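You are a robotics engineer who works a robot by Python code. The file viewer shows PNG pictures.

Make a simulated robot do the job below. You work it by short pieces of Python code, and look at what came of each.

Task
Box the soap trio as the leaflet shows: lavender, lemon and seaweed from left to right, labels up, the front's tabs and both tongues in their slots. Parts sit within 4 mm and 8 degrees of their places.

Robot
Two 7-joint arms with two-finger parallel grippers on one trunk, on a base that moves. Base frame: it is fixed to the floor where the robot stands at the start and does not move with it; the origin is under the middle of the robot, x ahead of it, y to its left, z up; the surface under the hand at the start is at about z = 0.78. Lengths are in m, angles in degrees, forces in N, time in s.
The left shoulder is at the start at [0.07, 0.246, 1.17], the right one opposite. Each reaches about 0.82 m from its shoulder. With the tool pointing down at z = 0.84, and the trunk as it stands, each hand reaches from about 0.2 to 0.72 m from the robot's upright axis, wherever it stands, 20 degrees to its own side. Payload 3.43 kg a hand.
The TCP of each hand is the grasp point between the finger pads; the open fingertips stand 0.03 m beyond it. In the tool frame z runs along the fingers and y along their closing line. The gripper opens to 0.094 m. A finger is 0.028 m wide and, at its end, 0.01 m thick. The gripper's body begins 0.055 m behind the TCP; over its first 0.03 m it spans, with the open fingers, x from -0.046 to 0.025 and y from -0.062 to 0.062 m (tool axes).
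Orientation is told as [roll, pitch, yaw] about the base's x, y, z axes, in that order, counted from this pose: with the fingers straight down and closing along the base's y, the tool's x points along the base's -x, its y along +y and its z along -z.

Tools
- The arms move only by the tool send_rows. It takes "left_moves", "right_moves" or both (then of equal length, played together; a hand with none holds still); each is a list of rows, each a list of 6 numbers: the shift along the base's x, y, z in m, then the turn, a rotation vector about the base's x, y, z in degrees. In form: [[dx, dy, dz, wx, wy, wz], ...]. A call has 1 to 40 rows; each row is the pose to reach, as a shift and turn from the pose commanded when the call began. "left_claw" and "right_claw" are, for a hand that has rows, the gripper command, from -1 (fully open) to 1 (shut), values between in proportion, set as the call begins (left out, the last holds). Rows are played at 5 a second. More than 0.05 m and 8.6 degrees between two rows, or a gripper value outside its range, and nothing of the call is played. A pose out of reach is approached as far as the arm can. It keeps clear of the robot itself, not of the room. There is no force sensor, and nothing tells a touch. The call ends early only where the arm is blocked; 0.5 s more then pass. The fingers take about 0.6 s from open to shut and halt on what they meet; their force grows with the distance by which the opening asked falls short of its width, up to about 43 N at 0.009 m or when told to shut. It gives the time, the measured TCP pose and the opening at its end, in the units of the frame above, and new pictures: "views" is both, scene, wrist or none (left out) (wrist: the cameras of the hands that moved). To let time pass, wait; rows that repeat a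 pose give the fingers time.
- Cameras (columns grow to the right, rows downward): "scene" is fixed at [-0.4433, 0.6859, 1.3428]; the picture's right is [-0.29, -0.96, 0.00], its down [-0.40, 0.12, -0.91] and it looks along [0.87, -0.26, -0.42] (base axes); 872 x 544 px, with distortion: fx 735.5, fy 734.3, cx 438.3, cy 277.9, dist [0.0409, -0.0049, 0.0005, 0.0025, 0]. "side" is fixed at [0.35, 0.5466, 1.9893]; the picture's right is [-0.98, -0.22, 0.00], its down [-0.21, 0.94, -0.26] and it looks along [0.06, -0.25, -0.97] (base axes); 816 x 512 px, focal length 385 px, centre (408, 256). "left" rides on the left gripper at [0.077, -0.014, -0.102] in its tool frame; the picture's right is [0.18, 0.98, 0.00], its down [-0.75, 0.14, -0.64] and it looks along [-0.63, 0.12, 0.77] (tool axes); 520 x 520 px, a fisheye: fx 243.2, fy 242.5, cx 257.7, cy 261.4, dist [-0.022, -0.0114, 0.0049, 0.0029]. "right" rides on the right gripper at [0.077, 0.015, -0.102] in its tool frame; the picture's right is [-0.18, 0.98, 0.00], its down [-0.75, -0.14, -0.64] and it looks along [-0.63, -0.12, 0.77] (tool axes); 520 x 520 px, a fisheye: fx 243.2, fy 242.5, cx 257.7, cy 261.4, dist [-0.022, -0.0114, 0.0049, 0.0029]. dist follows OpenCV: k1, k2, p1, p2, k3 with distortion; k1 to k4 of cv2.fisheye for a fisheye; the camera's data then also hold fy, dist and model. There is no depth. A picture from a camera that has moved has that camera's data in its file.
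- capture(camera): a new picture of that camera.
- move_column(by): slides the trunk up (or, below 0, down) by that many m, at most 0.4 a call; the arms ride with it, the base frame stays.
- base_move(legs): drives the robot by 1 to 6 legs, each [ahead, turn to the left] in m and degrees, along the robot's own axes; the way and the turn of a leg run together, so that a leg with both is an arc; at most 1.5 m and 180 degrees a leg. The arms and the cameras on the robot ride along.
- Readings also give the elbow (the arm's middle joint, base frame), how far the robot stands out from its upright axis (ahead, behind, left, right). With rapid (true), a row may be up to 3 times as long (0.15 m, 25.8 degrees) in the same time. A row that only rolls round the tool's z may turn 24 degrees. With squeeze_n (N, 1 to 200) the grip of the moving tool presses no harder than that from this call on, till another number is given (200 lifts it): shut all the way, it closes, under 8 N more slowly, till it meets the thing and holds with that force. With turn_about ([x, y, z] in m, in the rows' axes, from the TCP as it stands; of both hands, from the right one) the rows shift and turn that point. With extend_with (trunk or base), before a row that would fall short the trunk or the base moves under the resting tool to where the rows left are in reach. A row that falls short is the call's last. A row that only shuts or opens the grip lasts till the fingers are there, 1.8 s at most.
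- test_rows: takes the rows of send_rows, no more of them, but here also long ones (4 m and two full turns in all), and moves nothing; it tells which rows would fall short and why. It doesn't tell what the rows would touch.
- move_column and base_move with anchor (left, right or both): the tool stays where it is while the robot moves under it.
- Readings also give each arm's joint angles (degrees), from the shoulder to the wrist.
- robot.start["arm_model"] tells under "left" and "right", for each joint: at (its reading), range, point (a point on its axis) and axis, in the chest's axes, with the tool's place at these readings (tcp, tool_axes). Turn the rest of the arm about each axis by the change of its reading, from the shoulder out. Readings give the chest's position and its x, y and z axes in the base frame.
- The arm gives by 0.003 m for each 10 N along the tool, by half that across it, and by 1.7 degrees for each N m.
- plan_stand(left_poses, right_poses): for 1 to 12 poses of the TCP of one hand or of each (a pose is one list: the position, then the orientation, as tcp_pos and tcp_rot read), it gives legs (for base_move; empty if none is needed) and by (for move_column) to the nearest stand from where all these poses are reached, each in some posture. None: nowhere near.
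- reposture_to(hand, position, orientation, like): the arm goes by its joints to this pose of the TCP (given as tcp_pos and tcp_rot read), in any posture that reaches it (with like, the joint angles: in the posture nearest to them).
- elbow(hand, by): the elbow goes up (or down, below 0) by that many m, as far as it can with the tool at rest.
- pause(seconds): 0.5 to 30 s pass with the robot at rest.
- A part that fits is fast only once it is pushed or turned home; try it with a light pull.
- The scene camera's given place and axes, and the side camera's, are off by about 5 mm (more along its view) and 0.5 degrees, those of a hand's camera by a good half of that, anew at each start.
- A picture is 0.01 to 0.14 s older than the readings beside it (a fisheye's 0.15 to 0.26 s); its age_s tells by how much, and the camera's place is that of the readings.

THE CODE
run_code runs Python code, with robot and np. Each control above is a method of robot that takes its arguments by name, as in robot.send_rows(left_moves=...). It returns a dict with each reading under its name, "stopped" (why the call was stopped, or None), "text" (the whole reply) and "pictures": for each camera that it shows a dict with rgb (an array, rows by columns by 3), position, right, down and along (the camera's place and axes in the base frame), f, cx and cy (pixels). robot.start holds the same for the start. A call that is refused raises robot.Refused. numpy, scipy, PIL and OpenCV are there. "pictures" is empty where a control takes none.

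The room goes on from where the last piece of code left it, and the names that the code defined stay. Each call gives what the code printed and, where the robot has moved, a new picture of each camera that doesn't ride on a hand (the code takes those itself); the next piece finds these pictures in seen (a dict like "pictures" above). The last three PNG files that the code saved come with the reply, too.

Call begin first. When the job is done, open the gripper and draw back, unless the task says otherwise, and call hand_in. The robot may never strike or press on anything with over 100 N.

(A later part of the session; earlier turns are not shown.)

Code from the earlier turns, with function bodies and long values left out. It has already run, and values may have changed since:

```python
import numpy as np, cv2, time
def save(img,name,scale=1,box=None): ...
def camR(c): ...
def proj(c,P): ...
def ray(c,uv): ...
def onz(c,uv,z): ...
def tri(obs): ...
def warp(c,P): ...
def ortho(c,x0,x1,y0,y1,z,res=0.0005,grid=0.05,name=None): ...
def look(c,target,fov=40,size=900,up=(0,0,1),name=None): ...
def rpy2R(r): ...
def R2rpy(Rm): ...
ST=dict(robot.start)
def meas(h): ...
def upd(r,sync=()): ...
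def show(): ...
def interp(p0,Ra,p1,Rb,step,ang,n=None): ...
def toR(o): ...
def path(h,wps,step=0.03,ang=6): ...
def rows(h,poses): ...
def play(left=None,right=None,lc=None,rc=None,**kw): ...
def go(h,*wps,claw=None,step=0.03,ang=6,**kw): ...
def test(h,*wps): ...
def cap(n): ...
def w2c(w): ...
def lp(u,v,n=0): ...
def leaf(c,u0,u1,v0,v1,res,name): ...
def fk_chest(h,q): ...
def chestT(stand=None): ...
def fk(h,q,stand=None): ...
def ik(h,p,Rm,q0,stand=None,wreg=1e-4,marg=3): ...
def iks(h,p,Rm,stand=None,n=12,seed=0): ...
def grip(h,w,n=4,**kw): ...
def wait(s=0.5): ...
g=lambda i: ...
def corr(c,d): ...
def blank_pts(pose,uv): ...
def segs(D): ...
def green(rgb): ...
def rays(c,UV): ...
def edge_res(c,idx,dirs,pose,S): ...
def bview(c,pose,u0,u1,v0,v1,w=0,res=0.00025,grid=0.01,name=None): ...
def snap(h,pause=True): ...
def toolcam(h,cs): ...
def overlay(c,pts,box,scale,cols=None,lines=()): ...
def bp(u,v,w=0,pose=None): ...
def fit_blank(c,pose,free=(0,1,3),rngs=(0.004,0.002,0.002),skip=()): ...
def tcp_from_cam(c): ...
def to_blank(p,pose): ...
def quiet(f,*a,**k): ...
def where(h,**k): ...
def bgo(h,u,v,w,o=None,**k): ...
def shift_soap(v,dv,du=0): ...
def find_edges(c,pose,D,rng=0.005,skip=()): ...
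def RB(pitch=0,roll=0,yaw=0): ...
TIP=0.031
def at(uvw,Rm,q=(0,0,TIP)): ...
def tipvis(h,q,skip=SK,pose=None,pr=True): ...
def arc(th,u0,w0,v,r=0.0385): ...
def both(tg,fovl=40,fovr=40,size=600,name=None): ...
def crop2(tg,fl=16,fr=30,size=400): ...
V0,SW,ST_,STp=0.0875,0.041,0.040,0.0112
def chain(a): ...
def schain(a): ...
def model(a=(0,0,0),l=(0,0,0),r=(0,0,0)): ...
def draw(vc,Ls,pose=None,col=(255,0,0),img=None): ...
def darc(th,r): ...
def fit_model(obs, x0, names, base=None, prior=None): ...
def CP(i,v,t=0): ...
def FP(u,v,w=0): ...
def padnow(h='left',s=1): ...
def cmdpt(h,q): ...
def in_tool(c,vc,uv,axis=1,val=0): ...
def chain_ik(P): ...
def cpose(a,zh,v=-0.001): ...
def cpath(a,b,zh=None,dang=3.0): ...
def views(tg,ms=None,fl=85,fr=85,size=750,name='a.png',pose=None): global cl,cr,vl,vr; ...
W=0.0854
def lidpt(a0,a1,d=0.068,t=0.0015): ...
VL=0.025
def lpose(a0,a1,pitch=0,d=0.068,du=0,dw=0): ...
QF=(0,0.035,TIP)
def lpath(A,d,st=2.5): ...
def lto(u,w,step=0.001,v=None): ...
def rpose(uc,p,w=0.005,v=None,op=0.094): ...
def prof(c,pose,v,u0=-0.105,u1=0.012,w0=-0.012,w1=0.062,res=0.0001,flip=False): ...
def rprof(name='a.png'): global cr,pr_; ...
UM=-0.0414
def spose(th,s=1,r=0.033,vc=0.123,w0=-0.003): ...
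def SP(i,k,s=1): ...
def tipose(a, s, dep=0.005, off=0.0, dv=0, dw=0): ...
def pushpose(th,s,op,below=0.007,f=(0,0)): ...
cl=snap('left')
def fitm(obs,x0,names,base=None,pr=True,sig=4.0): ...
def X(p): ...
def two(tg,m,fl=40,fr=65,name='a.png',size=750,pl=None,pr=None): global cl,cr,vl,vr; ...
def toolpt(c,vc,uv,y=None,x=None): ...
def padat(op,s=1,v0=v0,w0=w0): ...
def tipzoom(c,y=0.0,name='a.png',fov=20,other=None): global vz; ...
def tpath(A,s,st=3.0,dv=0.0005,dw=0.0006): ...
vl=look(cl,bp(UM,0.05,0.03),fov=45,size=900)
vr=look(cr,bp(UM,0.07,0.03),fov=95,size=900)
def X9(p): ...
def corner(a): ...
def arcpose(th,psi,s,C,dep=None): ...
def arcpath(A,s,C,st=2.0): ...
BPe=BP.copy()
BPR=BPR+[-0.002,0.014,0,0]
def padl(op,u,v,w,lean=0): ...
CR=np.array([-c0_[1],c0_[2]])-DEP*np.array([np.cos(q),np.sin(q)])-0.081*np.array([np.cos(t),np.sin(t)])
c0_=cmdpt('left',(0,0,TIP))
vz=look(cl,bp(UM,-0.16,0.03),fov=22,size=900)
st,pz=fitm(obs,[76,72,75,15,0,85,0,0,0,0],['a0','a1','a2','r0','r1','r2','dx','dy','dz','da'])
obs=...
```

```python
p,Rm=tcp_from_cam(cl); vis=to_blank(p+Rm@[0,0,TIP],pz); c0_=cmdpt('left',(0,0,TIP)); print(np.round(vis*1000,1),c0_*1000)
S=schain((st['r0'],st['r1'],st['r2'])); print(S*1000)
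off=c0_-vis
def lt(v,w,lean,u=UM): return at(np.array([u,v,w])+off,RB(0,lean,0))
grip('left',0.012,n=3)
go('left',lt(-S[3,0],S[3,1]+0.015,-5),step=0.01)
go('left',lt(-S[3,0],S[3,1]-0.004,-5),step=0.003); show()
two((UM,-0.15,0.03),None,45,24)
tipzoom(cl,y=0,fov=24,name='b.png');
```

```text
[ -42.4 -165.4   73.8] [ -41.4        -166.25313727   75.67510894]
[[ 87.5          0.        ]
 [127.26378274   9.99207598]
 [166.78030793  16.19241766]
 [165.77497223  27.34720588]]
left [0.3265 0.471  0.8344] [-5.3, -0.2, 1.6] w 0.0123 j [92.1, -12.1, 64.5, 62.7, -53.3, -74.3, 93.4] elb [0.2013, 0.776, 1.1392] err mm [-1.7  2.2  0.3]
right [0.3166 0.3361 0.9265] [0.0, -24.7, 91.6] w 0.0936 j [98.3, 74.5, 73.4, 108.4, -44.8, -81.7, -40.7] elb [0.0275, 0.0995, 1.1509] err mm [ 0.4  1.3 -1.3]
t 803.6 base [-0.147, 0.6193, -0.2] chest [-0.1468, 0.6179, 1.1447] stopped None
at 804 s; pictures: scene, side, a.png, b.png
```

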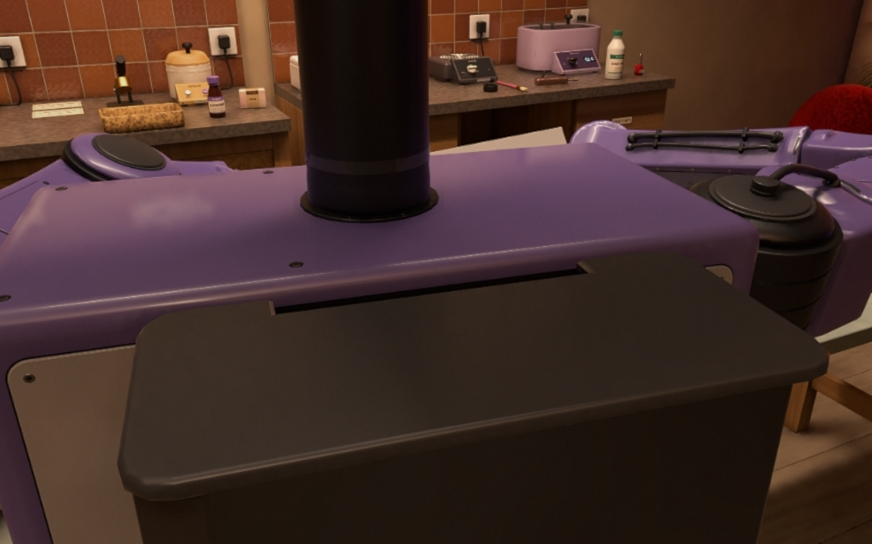

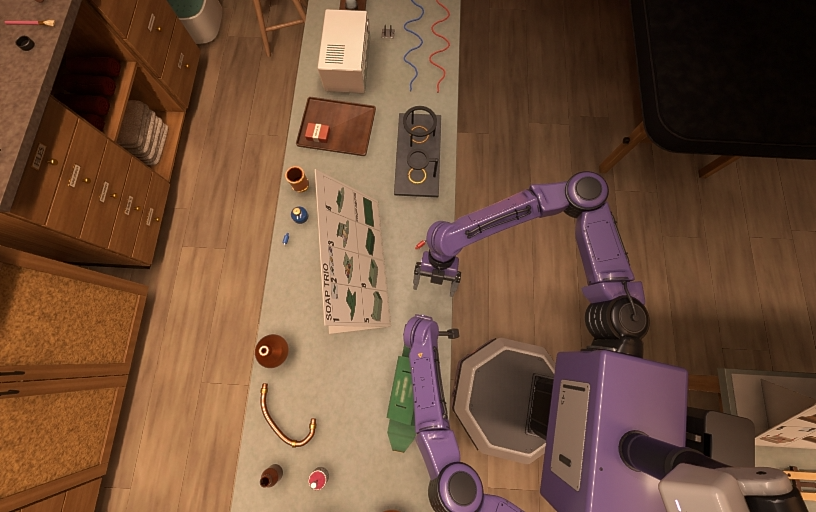

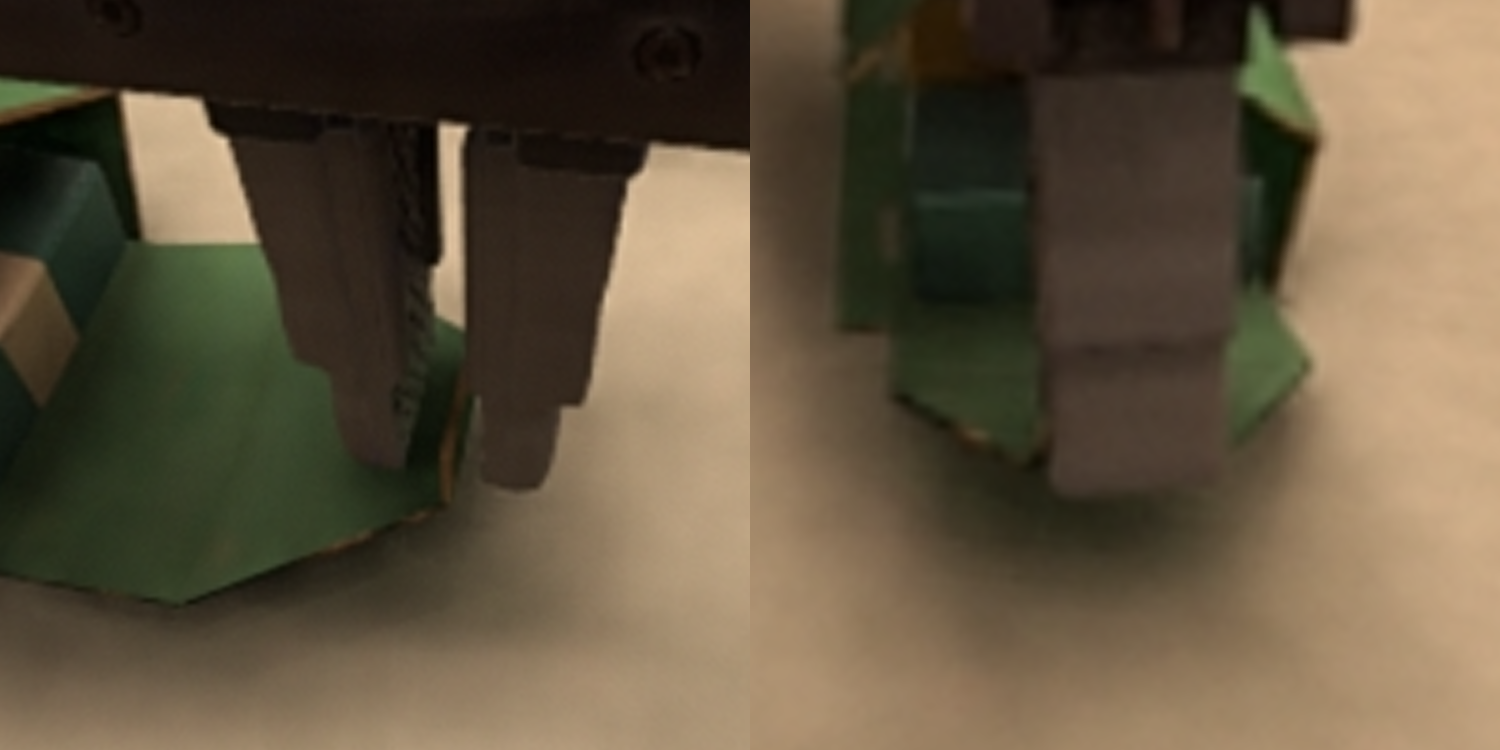

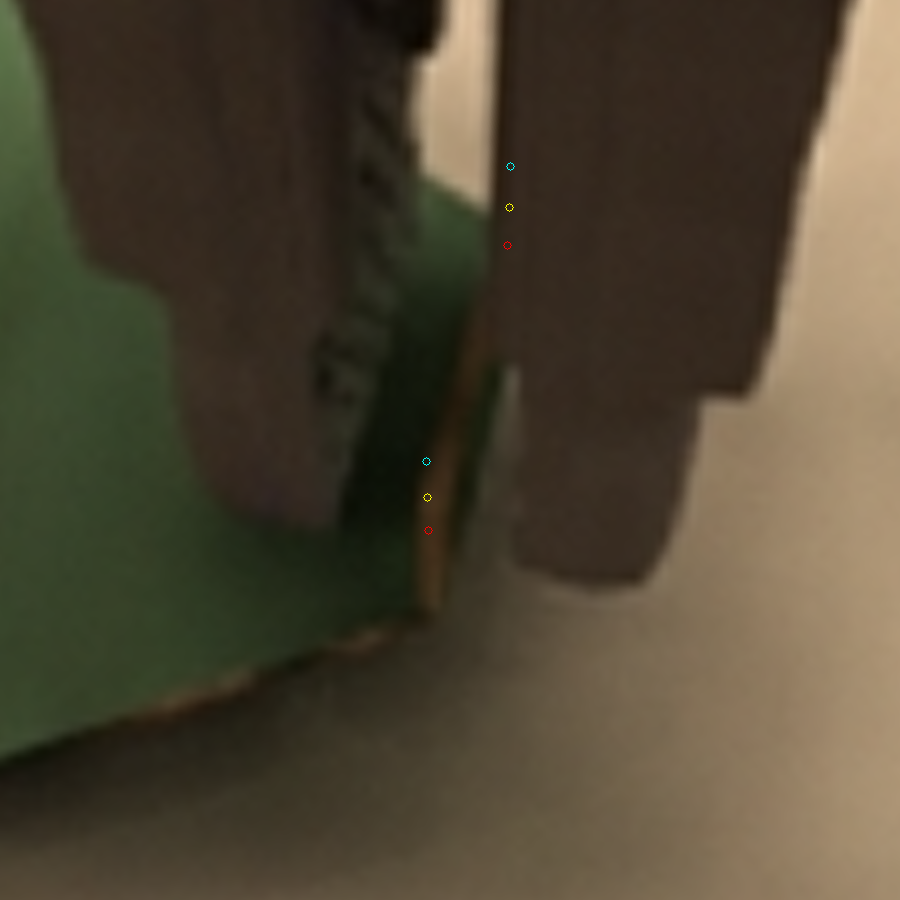

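```python
c0_=cmdpt('left',(0,0,TIP))
go('left',at(c0_+[0,0,-0.001],RB(0,-7,0)),step=0.001)
grip('left',0.0,n=7,squeeze_n=10); print(ST['left_width'])
cl=snap('left'); im1=tipzoom(cl,y=0,fov=24,name=None)
DEP=0.0055
c0_=cmdpt('left',(0,0,TIP)); q=np.radians(97); t=np.radians(12.5)
CR=np.array([-c0_[1],c0_[2]])-DEP*np.array([np.cos(q),np.sin(q)])-0.081*np.array([np.cos(t),np.sin(t)]); print(CR*1000)
play(left=arcpath([(12.5,97),(20,108),(20,116),(11,124)],-1,CR,2.0)); wait(1.0); show()
two((UM,-0.12,0.025),None,70,40)
save(np.hstack([im1,tipzoom(cl,y=0,fov=24,name=None)]),'b.png')
```

```text
0.0008
[88.2031965  1.265709 ]
left [0.326  0.485  0.8265] [-33.8, -0.1, 1.4] w 0.0008 j [82.9, 10.3, 72.6, 82.7, -70.7, -44.7, 79.8] elb [0.2083, 0.8885, 1.1004] err mm [-0.8 -0.3  1.5]
right [0.3164 0.3362 0.9266] [0.0, -24.8, 91.5] w 0.0936 j [98.5, 74.6, 73.5, 108.4, -44.6, -82.0, -40.5] elb [0.0265, 0.1038, 1.1507] err mm [ 0.2  1.4 -1.2]
t 811.5 base [-0.1471, 0.6193, -0.2] chest [-0.1468, 0.619, 1.1427] stopped None
at 812 s; pictures: scene, side, a.png, b.png
```

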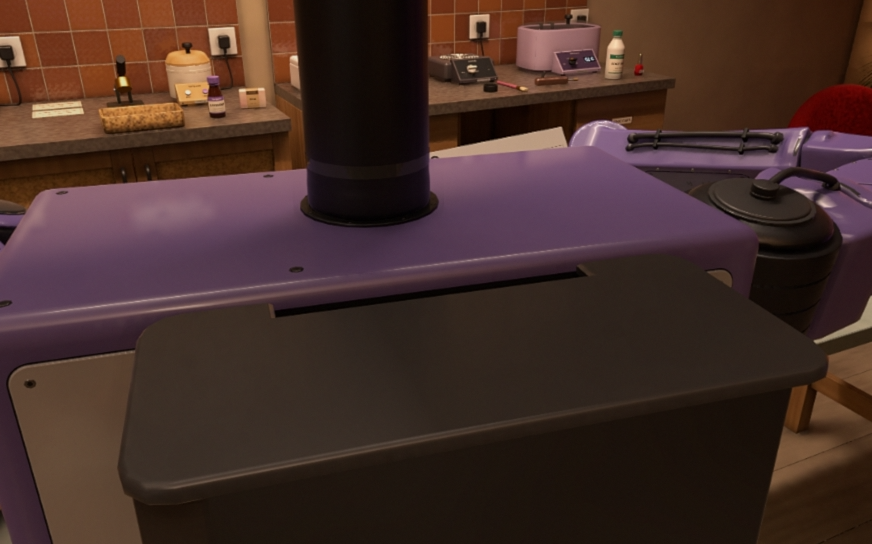

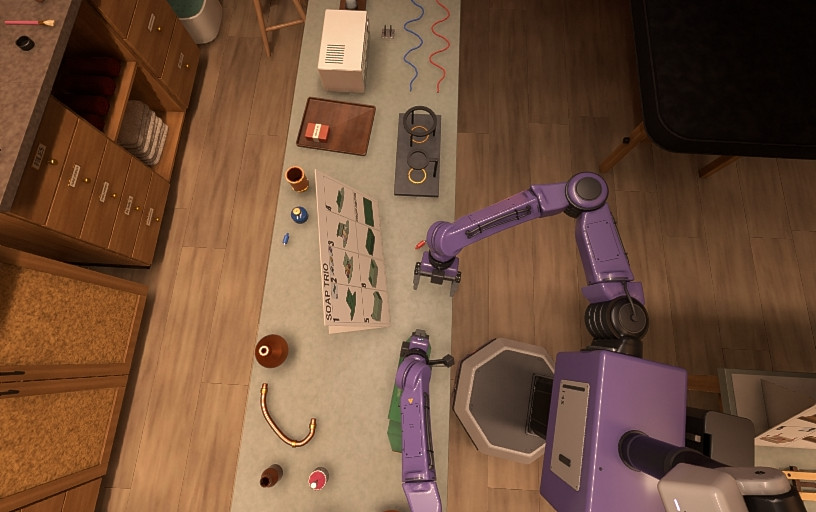

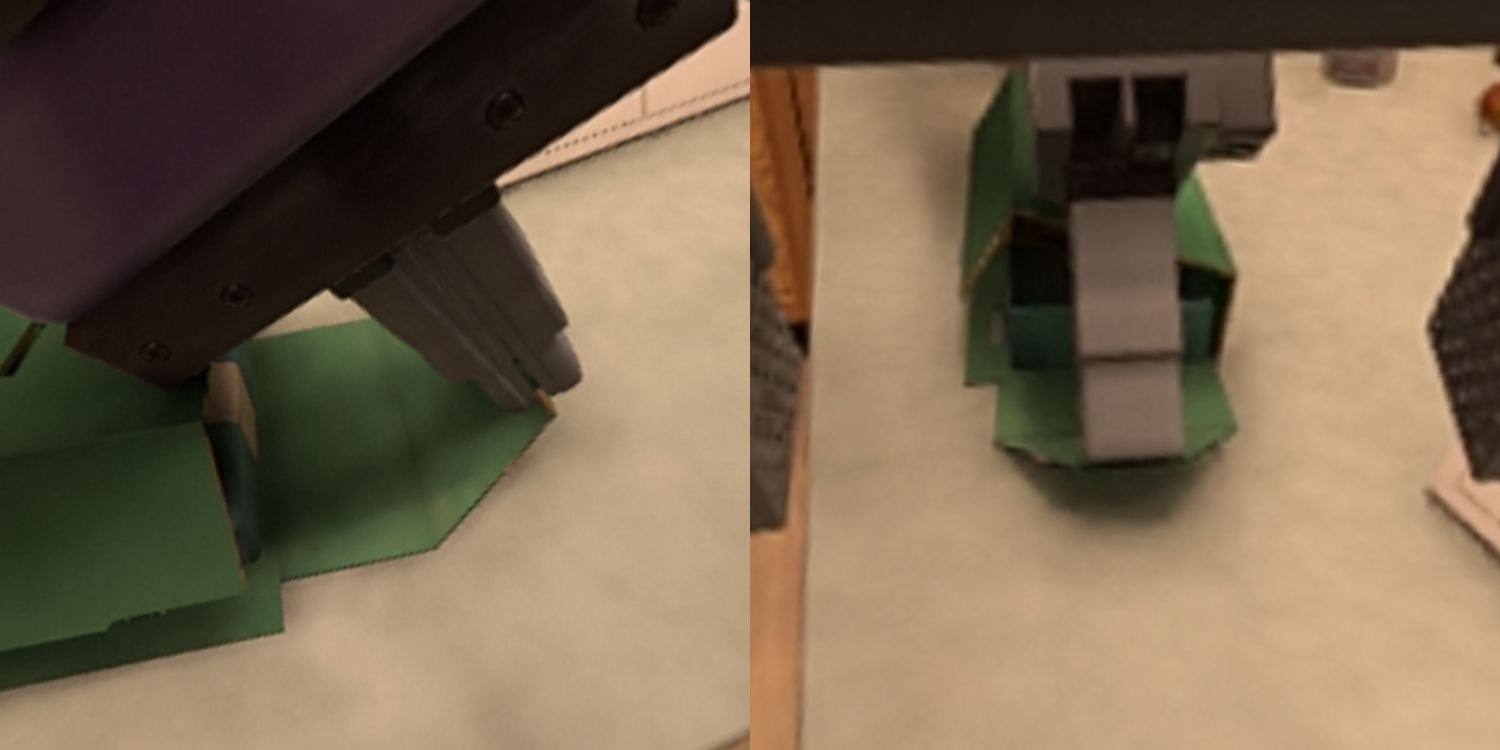

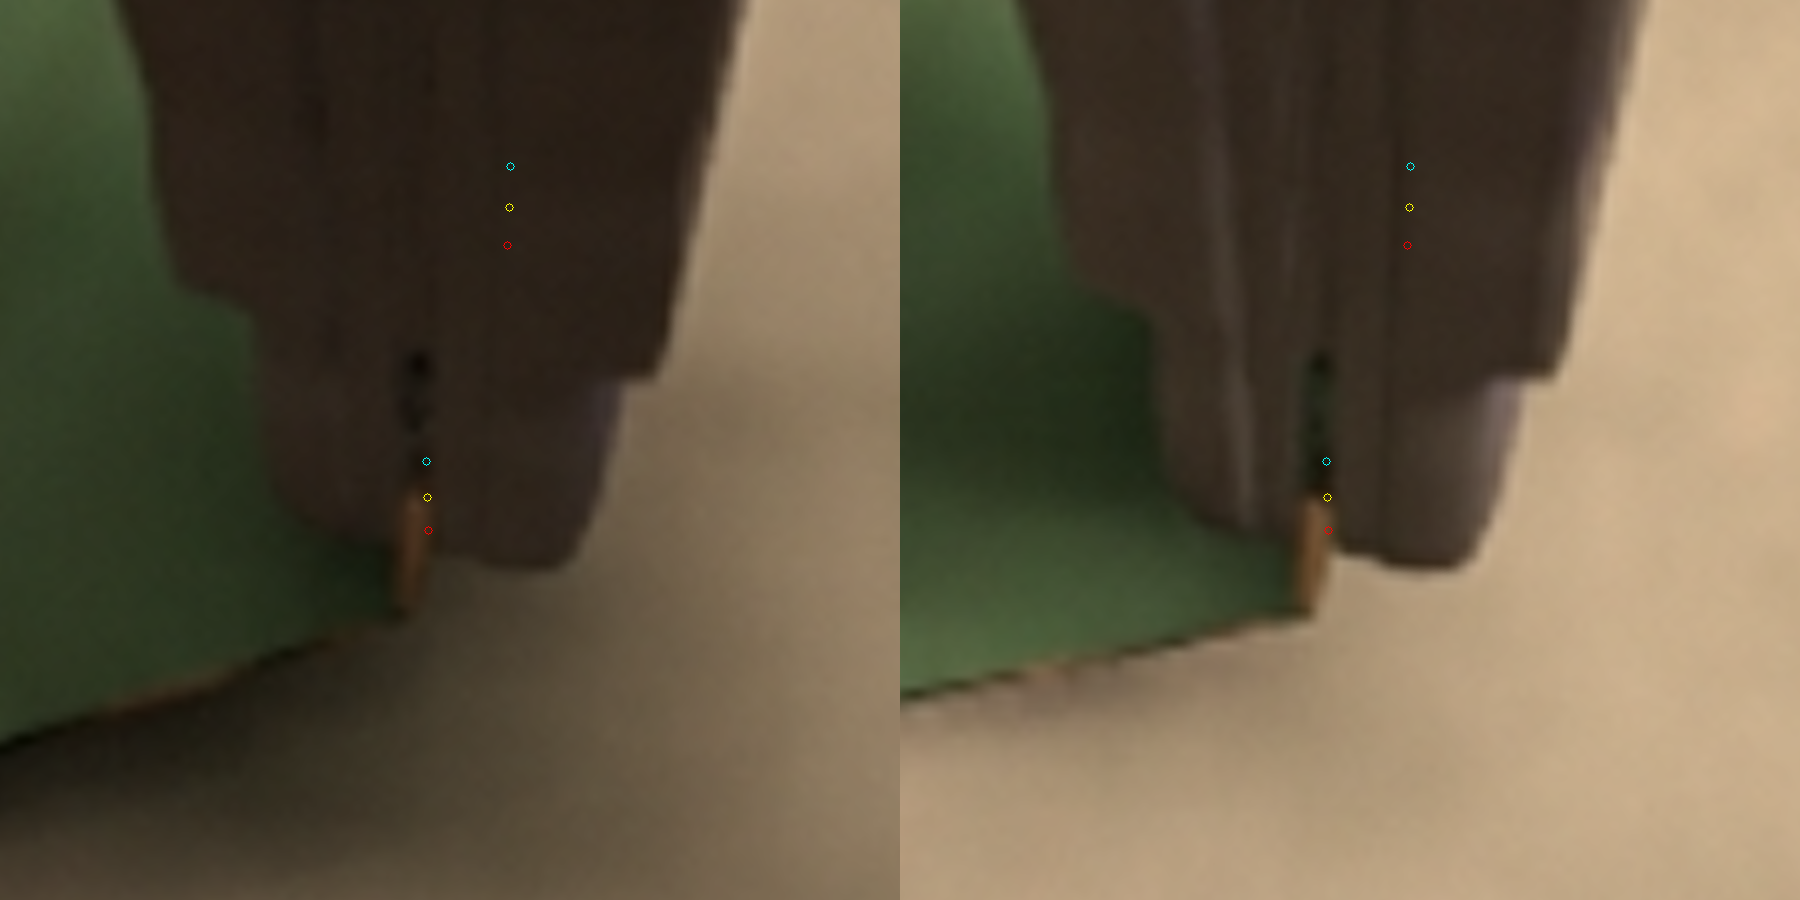

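```python
obs=[(vl,(283,632),FP(-.0936,-V0,0)),(vl,(282,580),SP(0,-1,-1)),(vl,(437,548),SP(1,-1,-1)),(vl,(555,415),SP(2,-1,-1)),(vl,(370,319),SP(1,1,-1)),(vl,(204,422),CP(2,-W)),(vl,(246,594),CP(3,-W))]
st,pz=fitm(obs,[82,80,75,10,0,0,0,0,0],['a0','a1','a2','r0','r1','dx','dy','dz','da'])
p,Rm=tcp_from_cam(cl); vis=to_blank(p+Rm@[0,0,TIP],pz); print(np.round(vis*1000,1),cmdpt('left',(0,0,TIP))*1000, R2rpy(Rm)); print(schain((st['r0'],st['r1'],0))*1000)
BP=BPR
obs=[(vr,X((964,384)),FP(-.0936,-V0,0)),(vr,X((994,444)),SP(1,-1,-1)),(vr,X((1237,428)),SP(1,1,-1)),(vr,X((1078,469)),SP(2,-1,-1)),(vr,X((1192,462)),SP(2,1,-1)),(vr,X((1235,274)),CP(1,-W)),(vr,X((1015,214)),CP(2,-W)),(vr,X((1220,362)),SP(0,1,-1))]
st2,pz2=fitm(obs,[82,80,10,0,0,0,0],['a0','a1','r0','r1','dx','dy','dz'])
BP=BPe
```

```text
{'a0': 81.1, 'a1': 80.1, 'a2': 74.0, 'r0': 1.4, 'r1': 21.4, 'dx': -3.9, 'dy': 1.2, 'dz': 4.2, 'da': 0.4} res [ 2. -0. -2.  2. -0. -0. -3.  1.  5. -3. -1. -0.  2.  0.]
[ -39.8 -165.1   19.5] [ -41.4        -164.63943739   21.28094427] [-3.37610232e+01 -9.37745447e-03  1.35867594e+00]
[[ 87.5          0.        ]
 [128.48706272   1.02989801]
 [165.34504102  16.56982837]
 [175.66527494  20.92100887]]
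{'a0': 81.8, 'a1': 80.0, 'r0': 2.0, 'r1': 20.7, 'dx': -3.8, 'dy': 2.2, 'dz': 2.3} res [ 1. -2.  4. -1.  3.  0. -2.  0. -2. -0.  1. -4. -0. -0. -2.  6.]
at 812 s; pictures: none, as the robot has not moved
```

```python
wait(30)
play(left=arcpath([(11,124),(20,120)],-1,CR,2.0))
grip('left',0.010,n=3,squeeze_n=6)
c0_=cmdpt('left',(0,0,TIP))
go('left',at((UM,c0_[1]-0.003,c0_[2]+0.012),RB(0,-24,0)),at((UM,-0.166,0.0757),RB(0,-15,0)),step=0.004)
grip('left',0.06,n=3); show()
two((UM,-0.12,0.03),None,60,40)
vz=look(cl,bp(UM,-0.16,0.03),fov=22,size=900); save(vz['rgb'],'b.png')
```

```text
left [0.3266 0.4766 0.8844] [-14.9, 0.0, 1.5] w 0.0593 j [95.6, -1.9, 70.5, 75.1, -56.2, -68.2, 92.9] elb [0.2089, 0.8259, 1.1631] err mm [-0.5  1.9  0.8]
right [0.3165 0.3361 0.9265] [0.0, -24.6, 91.5] w 0.0936 j [98.2, 74.5, 73.3, 108.3, -44.9, -81.6, -40.8] elb [0.0264, 0.0986, 1.149] err mm [ 0.3  1.3 -1.3]
t 848.3 base [-0.147, 0.6193, -0.2] chest [-0.1471, 0.6186, 1.1451] stopped None
at 849 s; pictures: scene, side, a.png, b.png
```

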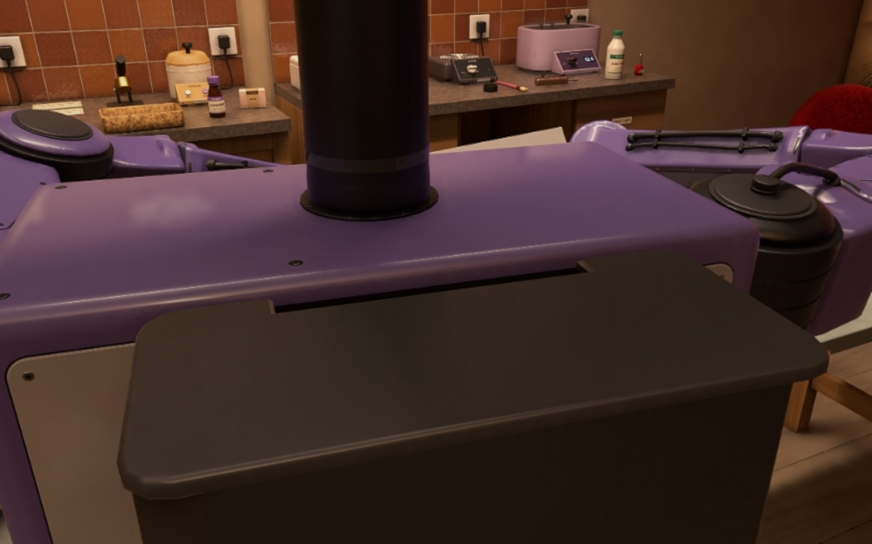

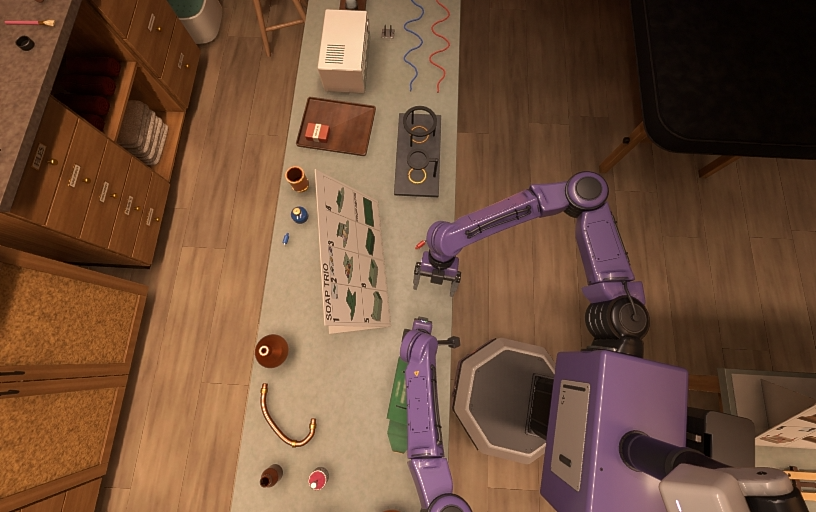

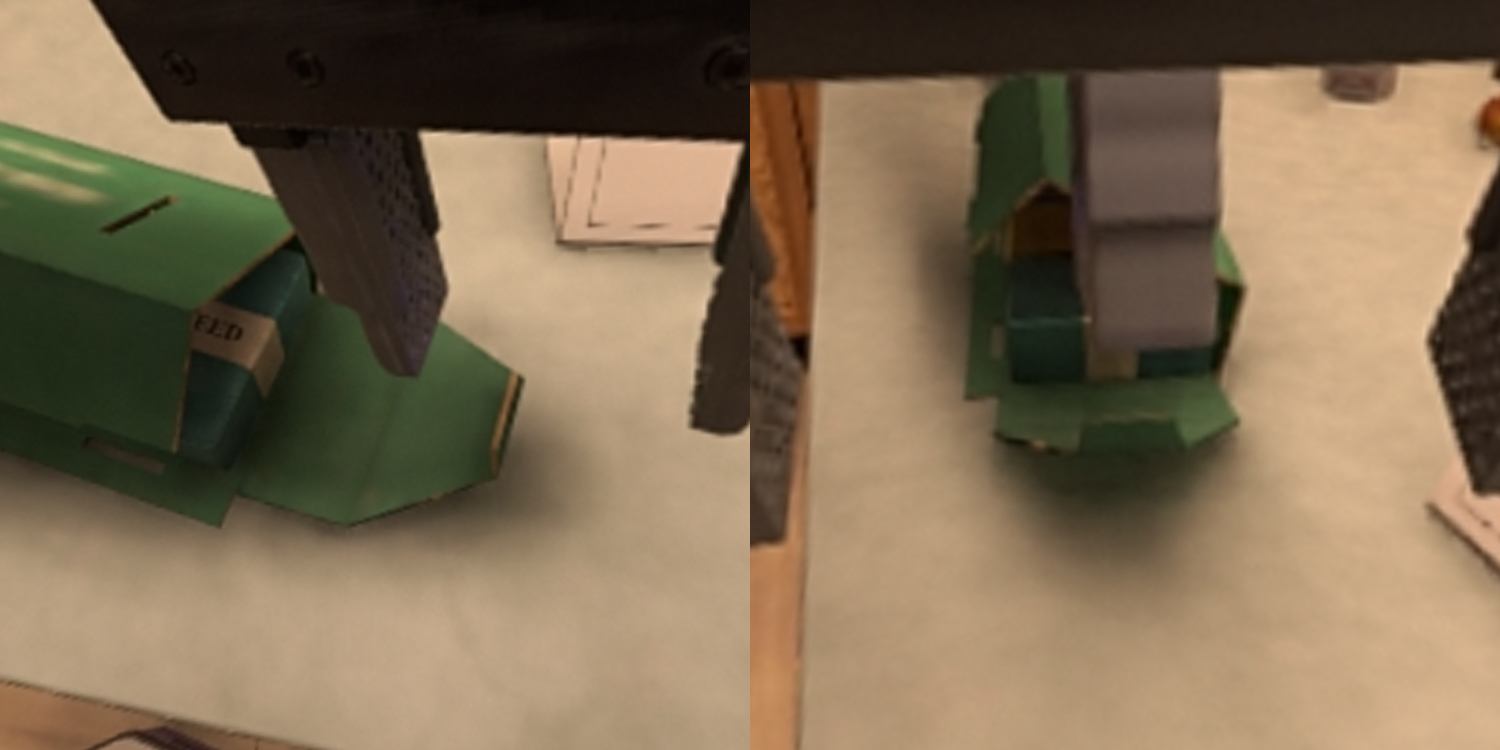

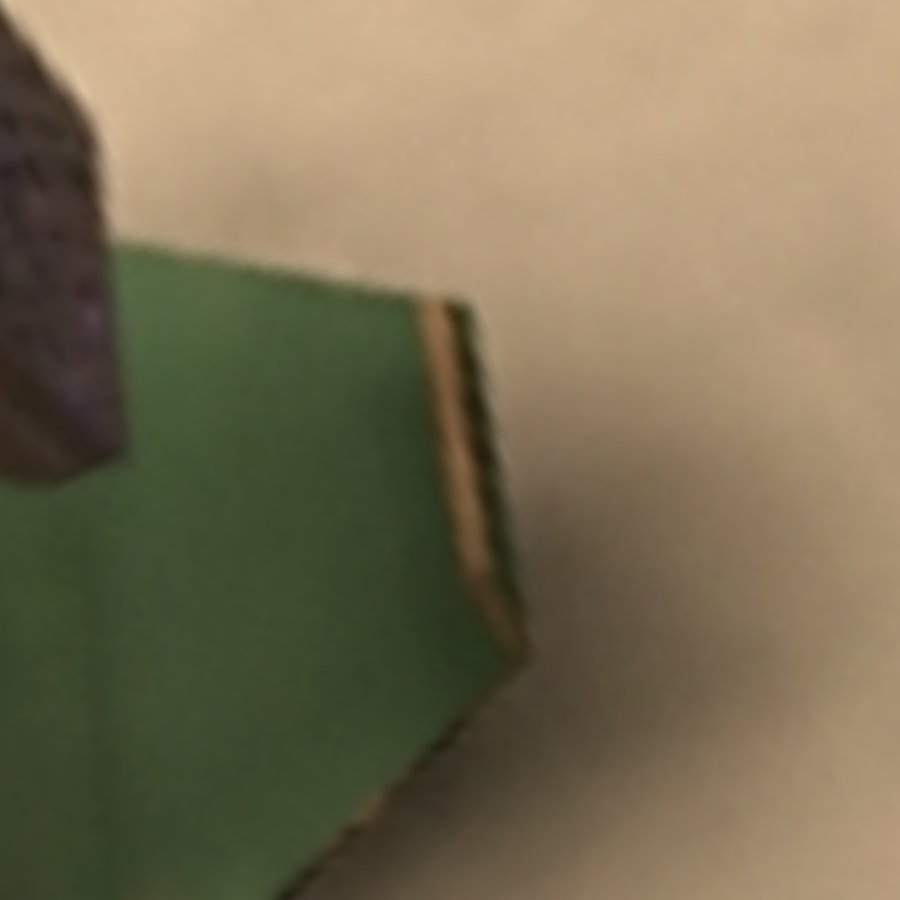

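```python
obs=[(vl,(221,526),FP(-.0936,-V0,0)),(vl,(238,493),SP(0,-1,-1)),(vl,(348,525),SP(1,-1,-1)),(vz,(520,652),SP(2,-1,-1)),(vz,(475,573),SP(3,-1,-1)),(vz,(432,300),SP(3,1,-1)),(vz,(457,305),SP(2,1,-1)),(vl,(194,310),CP(2,-W)),(vl,(175,452),CP(3,-W)),
 (vl,(162,469),FP(-.0818,-.062,0)),(vl,(85,444),FP(-.0818,-.033,0))]
st,pz=fitm(obs,[76,72,75,15,0,85,0,0,0,0],['a0','a1','a2','r0','r1','r2','dx','dy','dz','da'])
BP=BPR
obs=[(vr,X((964,398)),FP(-.0936,-V0,0)),(vr,X((994,435)),SP(1,-1,-1)),(vr,X((1240,421)),SP(1,1,-1)),(vr,X((1076,452)),SP(2,-1,-1)),(vr,X((1188,448)),SP(2,1,-1)),(vr,X((1087,420)),SP(3,-1,-1)),(vr,X((1175,416)),SP(3,1,-1)),(vr,X((1244,285)),CP(1,-W)),(vr,X((1047,182)),CP(2,-W)),(vr,X((1222,378)),SP(0,1,-1))]
st2,pz2=fitm(obs,[76,72,15,0,0,0,0],['a0','a1','r0','r1','dx','dy','dz'],base=dict(r2=st['r2']))
BP=BPe
```

```text
{'a0': 78.2, 'a1': 69.5, 'a2': 75.9, 'r0': 13.7, 'r1': 6.4, 'r2': 86.6, 'dx': -3.0, 'dy': 2.0, 'dz': 2.6, 'da': 0.6} res [-0.  0. -2. -1.  1. -2.  2.  4.  3. -1. -5. -4. -0.  3.  0.  1. -1. -1.
  3. -1.  2. -2.]
{'a0': 76.6, 'a1': 72.3, 'r0': 13.0, 'r1': 10.6, 'dx': -3.8, 'dy': 2.7, 'dz': 1.9} res [ 1. -2.  2.  0.  1. -1. -1.  4.  2.  1. -0. -2.  0. -3.  1.  0. -1. -1.
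 -5.  3.]
at 849 s; pictures: none, as the robot has not moved
```

```python
BPL=np.array([0.3655,0.6365,0.781,np.radians(1.9)]); BPR=np.array([0.3625,0.6365,0.7797,np.radians(2.0)])
BP=BPL
go('left',at((UM,-0.15,0.135),RB(0,-8,0)),at((UM,0.0,0.14),RB(0,0,-45)),at((-0.065,0.10,0.125),RB(0,0,-90)),claw=None); grip('left',0.07,n=3,squeeze_n=20)
BP=BPR
go('right',at((-0.06,-0.15,0.09),RB(0,25,90))); show()
BP=BPL
cl=snap('left'); cr=snap('right',False)
vl=look(cl,bp(-0.044,0.09,0.02),fov=55,size=750); vr=look(cr,bp(-0.044,-0.09,0.02),fov=60,size=750)
m=model((77,71,75),l=(5,0,88),r=(13,8,86))
save(np.hstack([draw(vl,m,pose=BPL),draw(vr,m,pose=BPR)]),'a.png'); save(np.hstack([vl['rgb'],vr['rgb']]),'b.png')
```

```text
left [0.2957 0.7357 0.9388] [-0.1, 0.0, -88.3] w 0.0703 j [95.1, 42.8, 81.2, 113.4, -57.4, -100.8, 13.2] elb [0.154, 1.0364, 1.1668] err mm [-1.5  1.4  1.8]
right [0.3077 0.4735 0.8975] [0.1, -24.7, 91.6] w 0.0936 j [97.1, 56.3, 69.0, 112.5, -57.1, -65.0, -25.8] elb [0.105, 0.1446, 1.1601] err mm [-0.5  2.1 -0.3]
t 855.8 base [-0.1471, 0.6193, -0.2] chest [-0.1466, 0.618, 1.1499] stopped None
at 856 s; pictures: scene, side, a.png, b.png
```

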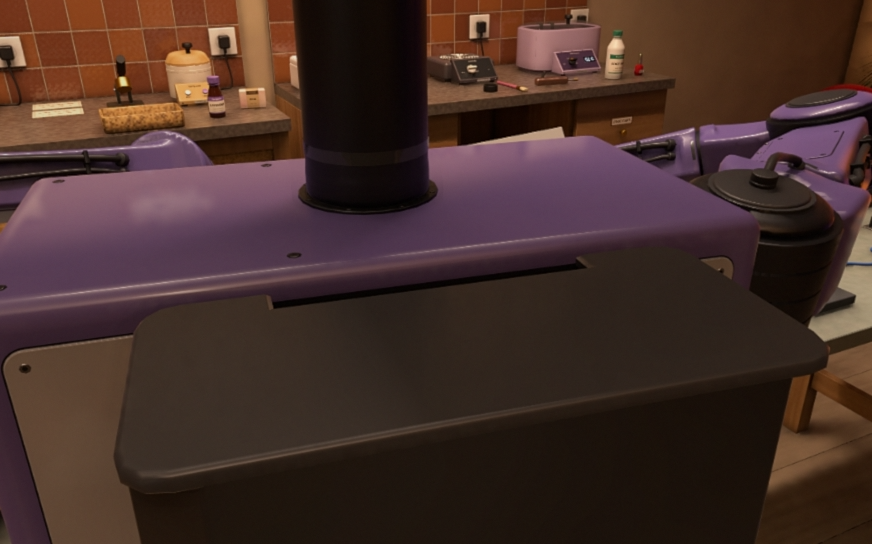

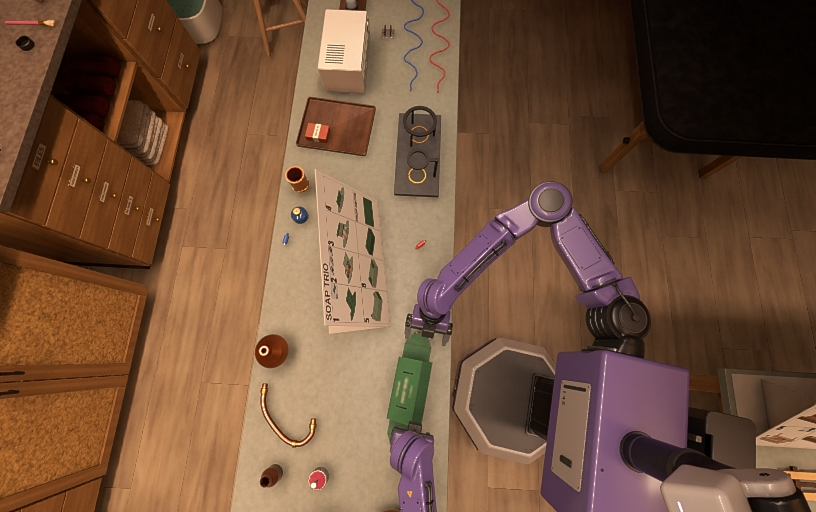

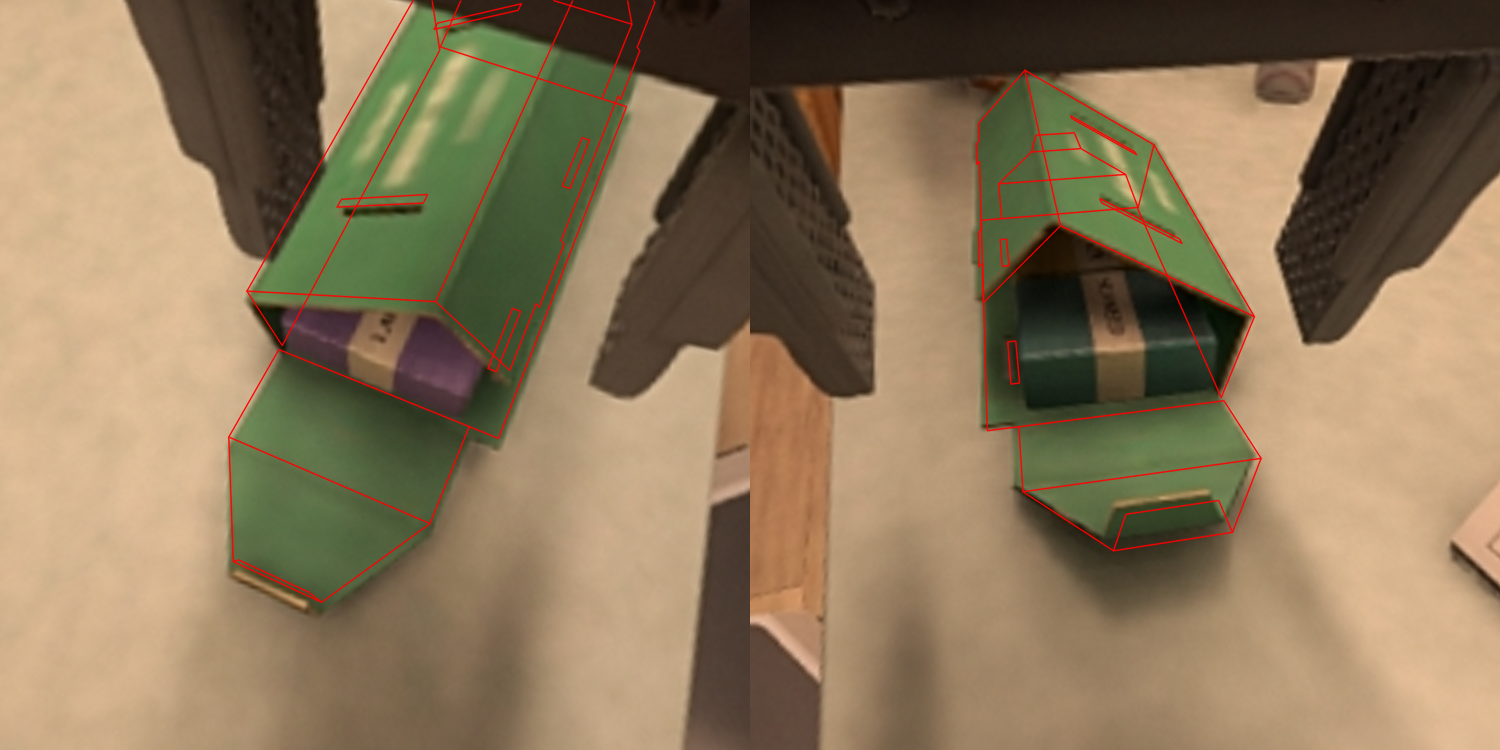

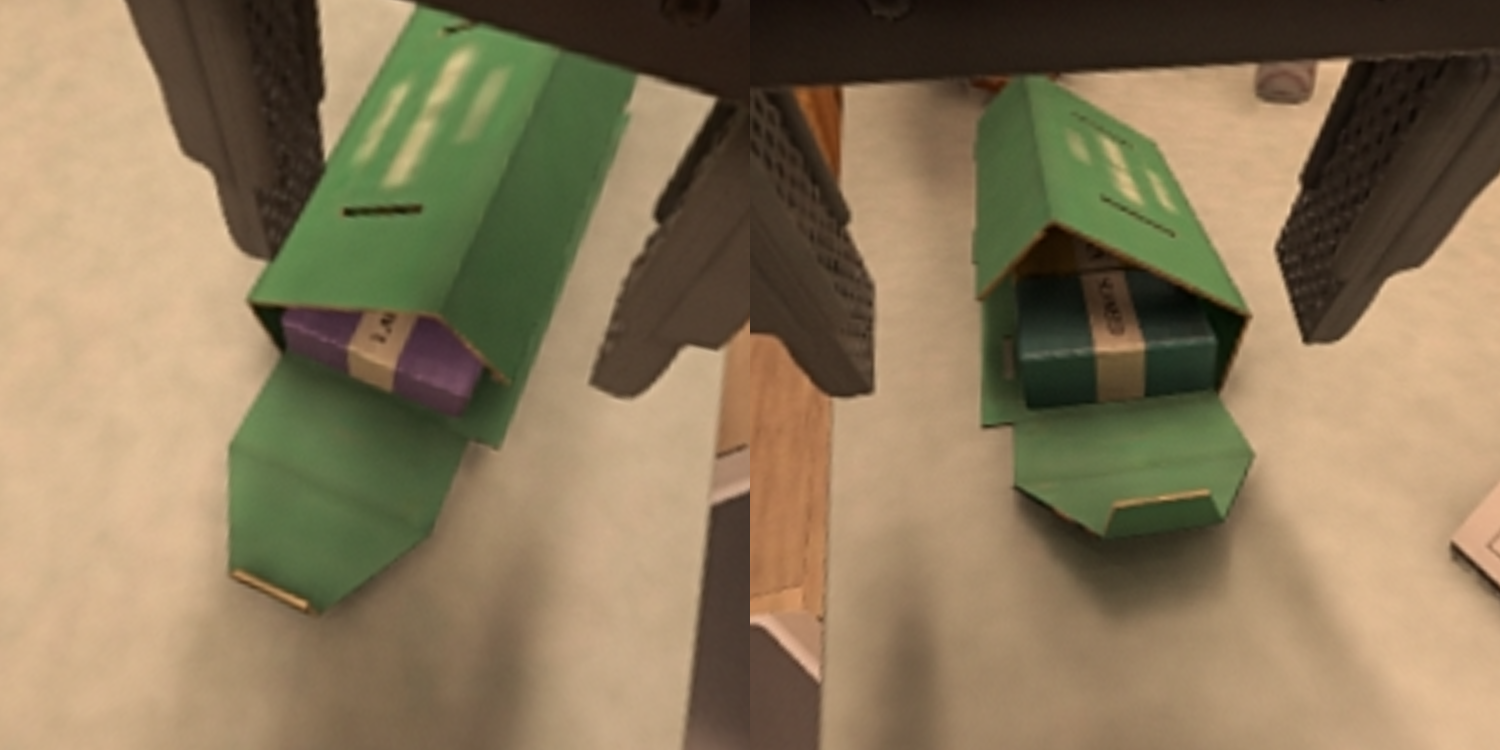

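```python
BP=BPL
obs=[(vl,(500,448),FP(-.0936,V0,0)),(vl,(285,351),SP(0,1)),(vl,(231,443),SP(1,1)),(vl,(433,532),SP(1,-1)),(vl,(321,611),SP(2,-1)),(vl,(250,299),CP(1,W)),(vl,(439,314),CP(2,W)),(vl,(507,381),CP(3,W)),(vl,(630,114),FP(-.0936,-V0,0))]
st,pl_=fitm(obs,[77,71,75,5,0,0,0,0,0],['a0','a1','a2','l0','l1','dx','dy','dz','da'])
BP=BPR
obs=[(vr,X((981,427)),FP(-.0936,-V0,0)),(vr,X((1219,393)),SP(0,1,-1)),(vr,X((1254,455)),SP(1,1,-1)),(vr,X((1014,486)),SP(1,-1,-1)),(vr,X((1103,538)),SP(2,-1,-1)),(vr,X((1225,518)),SP(2,1,-1)),(vr,X((1249,316)),CP(1,-W)),(vr,X((1053,224)),CP(2,-W)),(vr,X((978,297)),CP(3,-W)),(vr,X((1156,143)),CP(1,W))]
st2,pr_=fitm(obs,[77,71,75,13,8,0,0,0,0],['a0','a1','a2','r0','r1','dx','dy','dz','da'])
print(pl_,pr_)
BPL=np.array([pl_[0],pl_[1]-0.001,0.781,np.radians(2.0)]); BPR=np.array([pr_[0],pr_[1]-0.001,0.7800,np.radians(2.0)])
BP=BPL
a=lidpt(77,71,0.064); print(a)
go('left',at((a[0]+0.002,VL,0.11),RB(0,0,-90),QF)); go('left',at((a[0]+0.001,VL,a[1]+0.004),RB(0,0,-90),QF),step=0.008)
play(left=lpath([(77,71),(84,74),(90,80)],0.064,1.5)); show()
im=views(bp(-0.04,0,0.03),model((90,80,75),l=(5,0,88),r=(13,10,86)),85,45,750,pose=BPR)
```

```text
{'a0': 76.5, 'a1': 72.1, 'a2': 77.8, 'l0': 4.8, 'l1': -2.3, 'dx': -2.9, 'dy': 1.4, 'dz': -1.4, 'da': -0.5} res [ 1. -2. -3.  4.  0. -0. -2. -1.  2. -1. -0. -1.  0. -1. -0.  0.  1.  0.]
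{'a0': 76.2, 'a1': 72.4, 'a2': 73.7, 'r0': 13.2, 'r1': 11.4, 'dx': -1.1, 'dy': 0.9, 'dz': 1.0, 'da': -0.5} res [ 1. -1. -0.  5.  0. -1.  1.  0. -0. -1. -2.  1.  1. -3.  1. -1. -1.  1.
 -2. -1.]
[0.36258289 0.63785228 0.77960369 0.02426899] [0.36144927 0.63736715 0.78066912 0.02686359]
[-0.04620711  0.07318734]
left [0.2621 0.6576 0.8641] [-0.1, 0.0, -88.4] w 0.0703 j [90.9, 28.3, 73.7, 110.5, -68.6, -89.3, 20.8] elb [0.1938, 0.9762, 1.1422] err mm [-0.4 -0.8  0.5]
right [0.308  0.4735 0.8976] [0.0, -24.7, 91.7] w 0.0936 j [97.1, 56.3, 69.0, 112.5, -57.1, -64.9, -25.9] elb [0.105, 0.1446, 1.1601] err mm [-0.2  2.1 -0.2]
t 861.0 base [-0.1471, 0.6193, -0.2] chest [-0.1465, 0.6181, 1.1499] stopped None
at 861 s; pictures: scene, side, a.png
```

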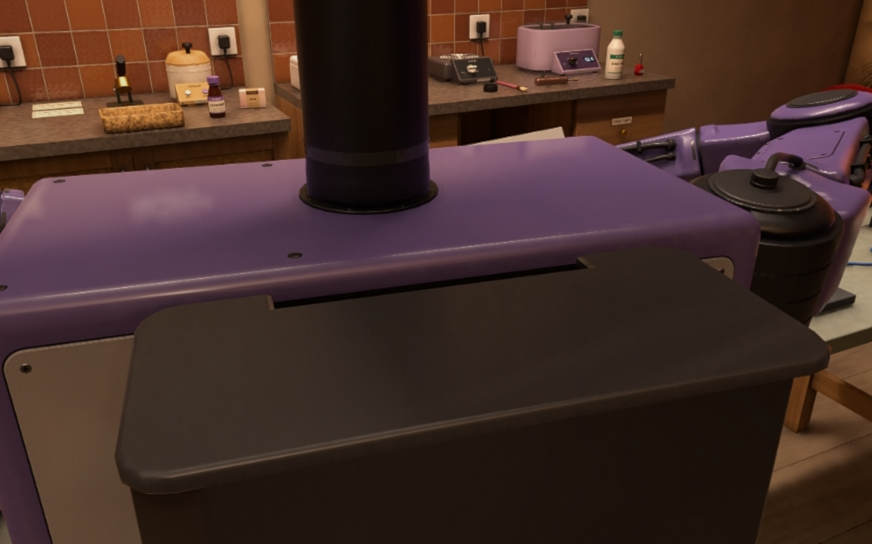

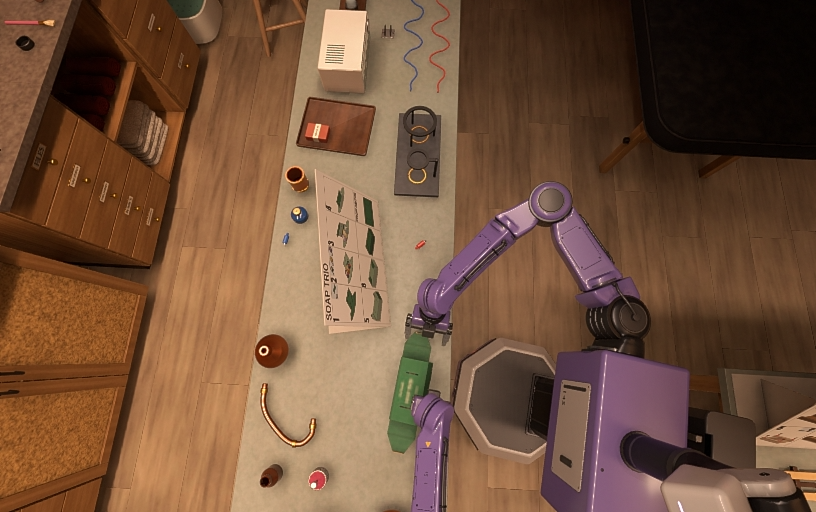

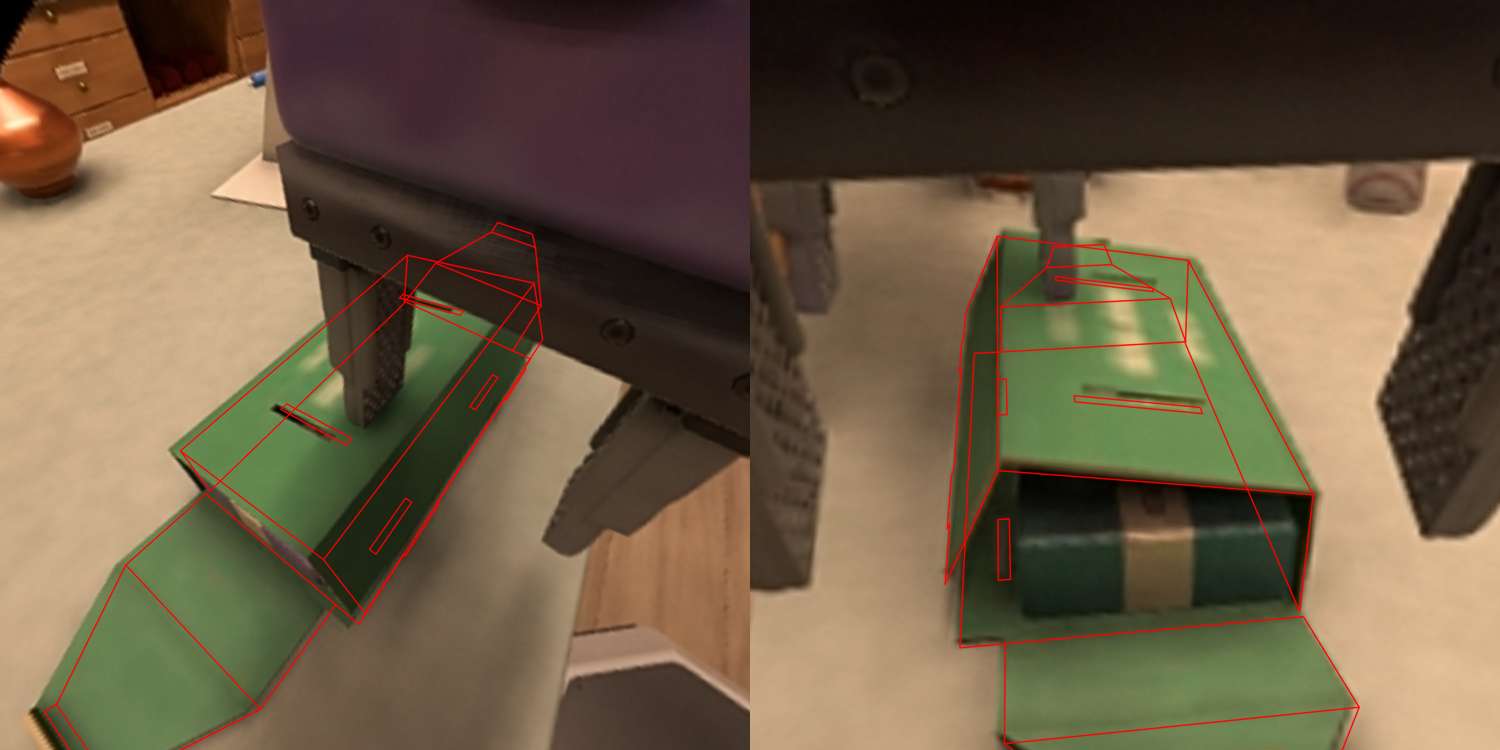

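```python
BP=BPR
go('right',rpose(-0.116,32,0.06,-0.11),rpose(-0.116,32,0.04))
go('right',rpose(-0.112,32,0.007),step=0.01)
go('right',rpose(-0.089,32,0.006),step=0.003)
play(right=[rpose(-0.089+0.002*(30-p)/22,p,0.005) for p in np.arange(30,7,-2.)]); show()
def boxfit(c,s,pts,pose,names=('dx','dy','dz')):
    pass
cr=snap('right')
vr=look(cr,bp(-0.04,-0.09,0.01),fov=90,size=900); save(draw(vr,model((90,80,100),r=(13,11,86)),pose=BPR),'b.png')
save(prof(cr,BPR,-W),'a.png')
```

```text
left [0.2584 0.6605 0.8652] [0.2, 0.1, -88.4] w 0.0704 j [87.7, 29.3, 77.5, 110.9, -69.0, -93.3, 22.3] elb [0.1903, 0.9816, 1.1245] err mm [-4.1  2.1  1.6]
right [0.3241 0.5874 0.8415] [-13.9, -29.7, 98.7] w 0.094 j [88.4, 39.3, 67.8, 108.0, -86.1, -41.9, -14.9] elb [0.165, 0.209, 1.1281] err mm [ 4.9  1.3 16.7]
t 869.8 base [-0.147, 0.6193, -0.2] chest [-0.1491, 0.618, 1.1446] stopped None
at 870 s; pictures: scene, side, b.png, a.png
```

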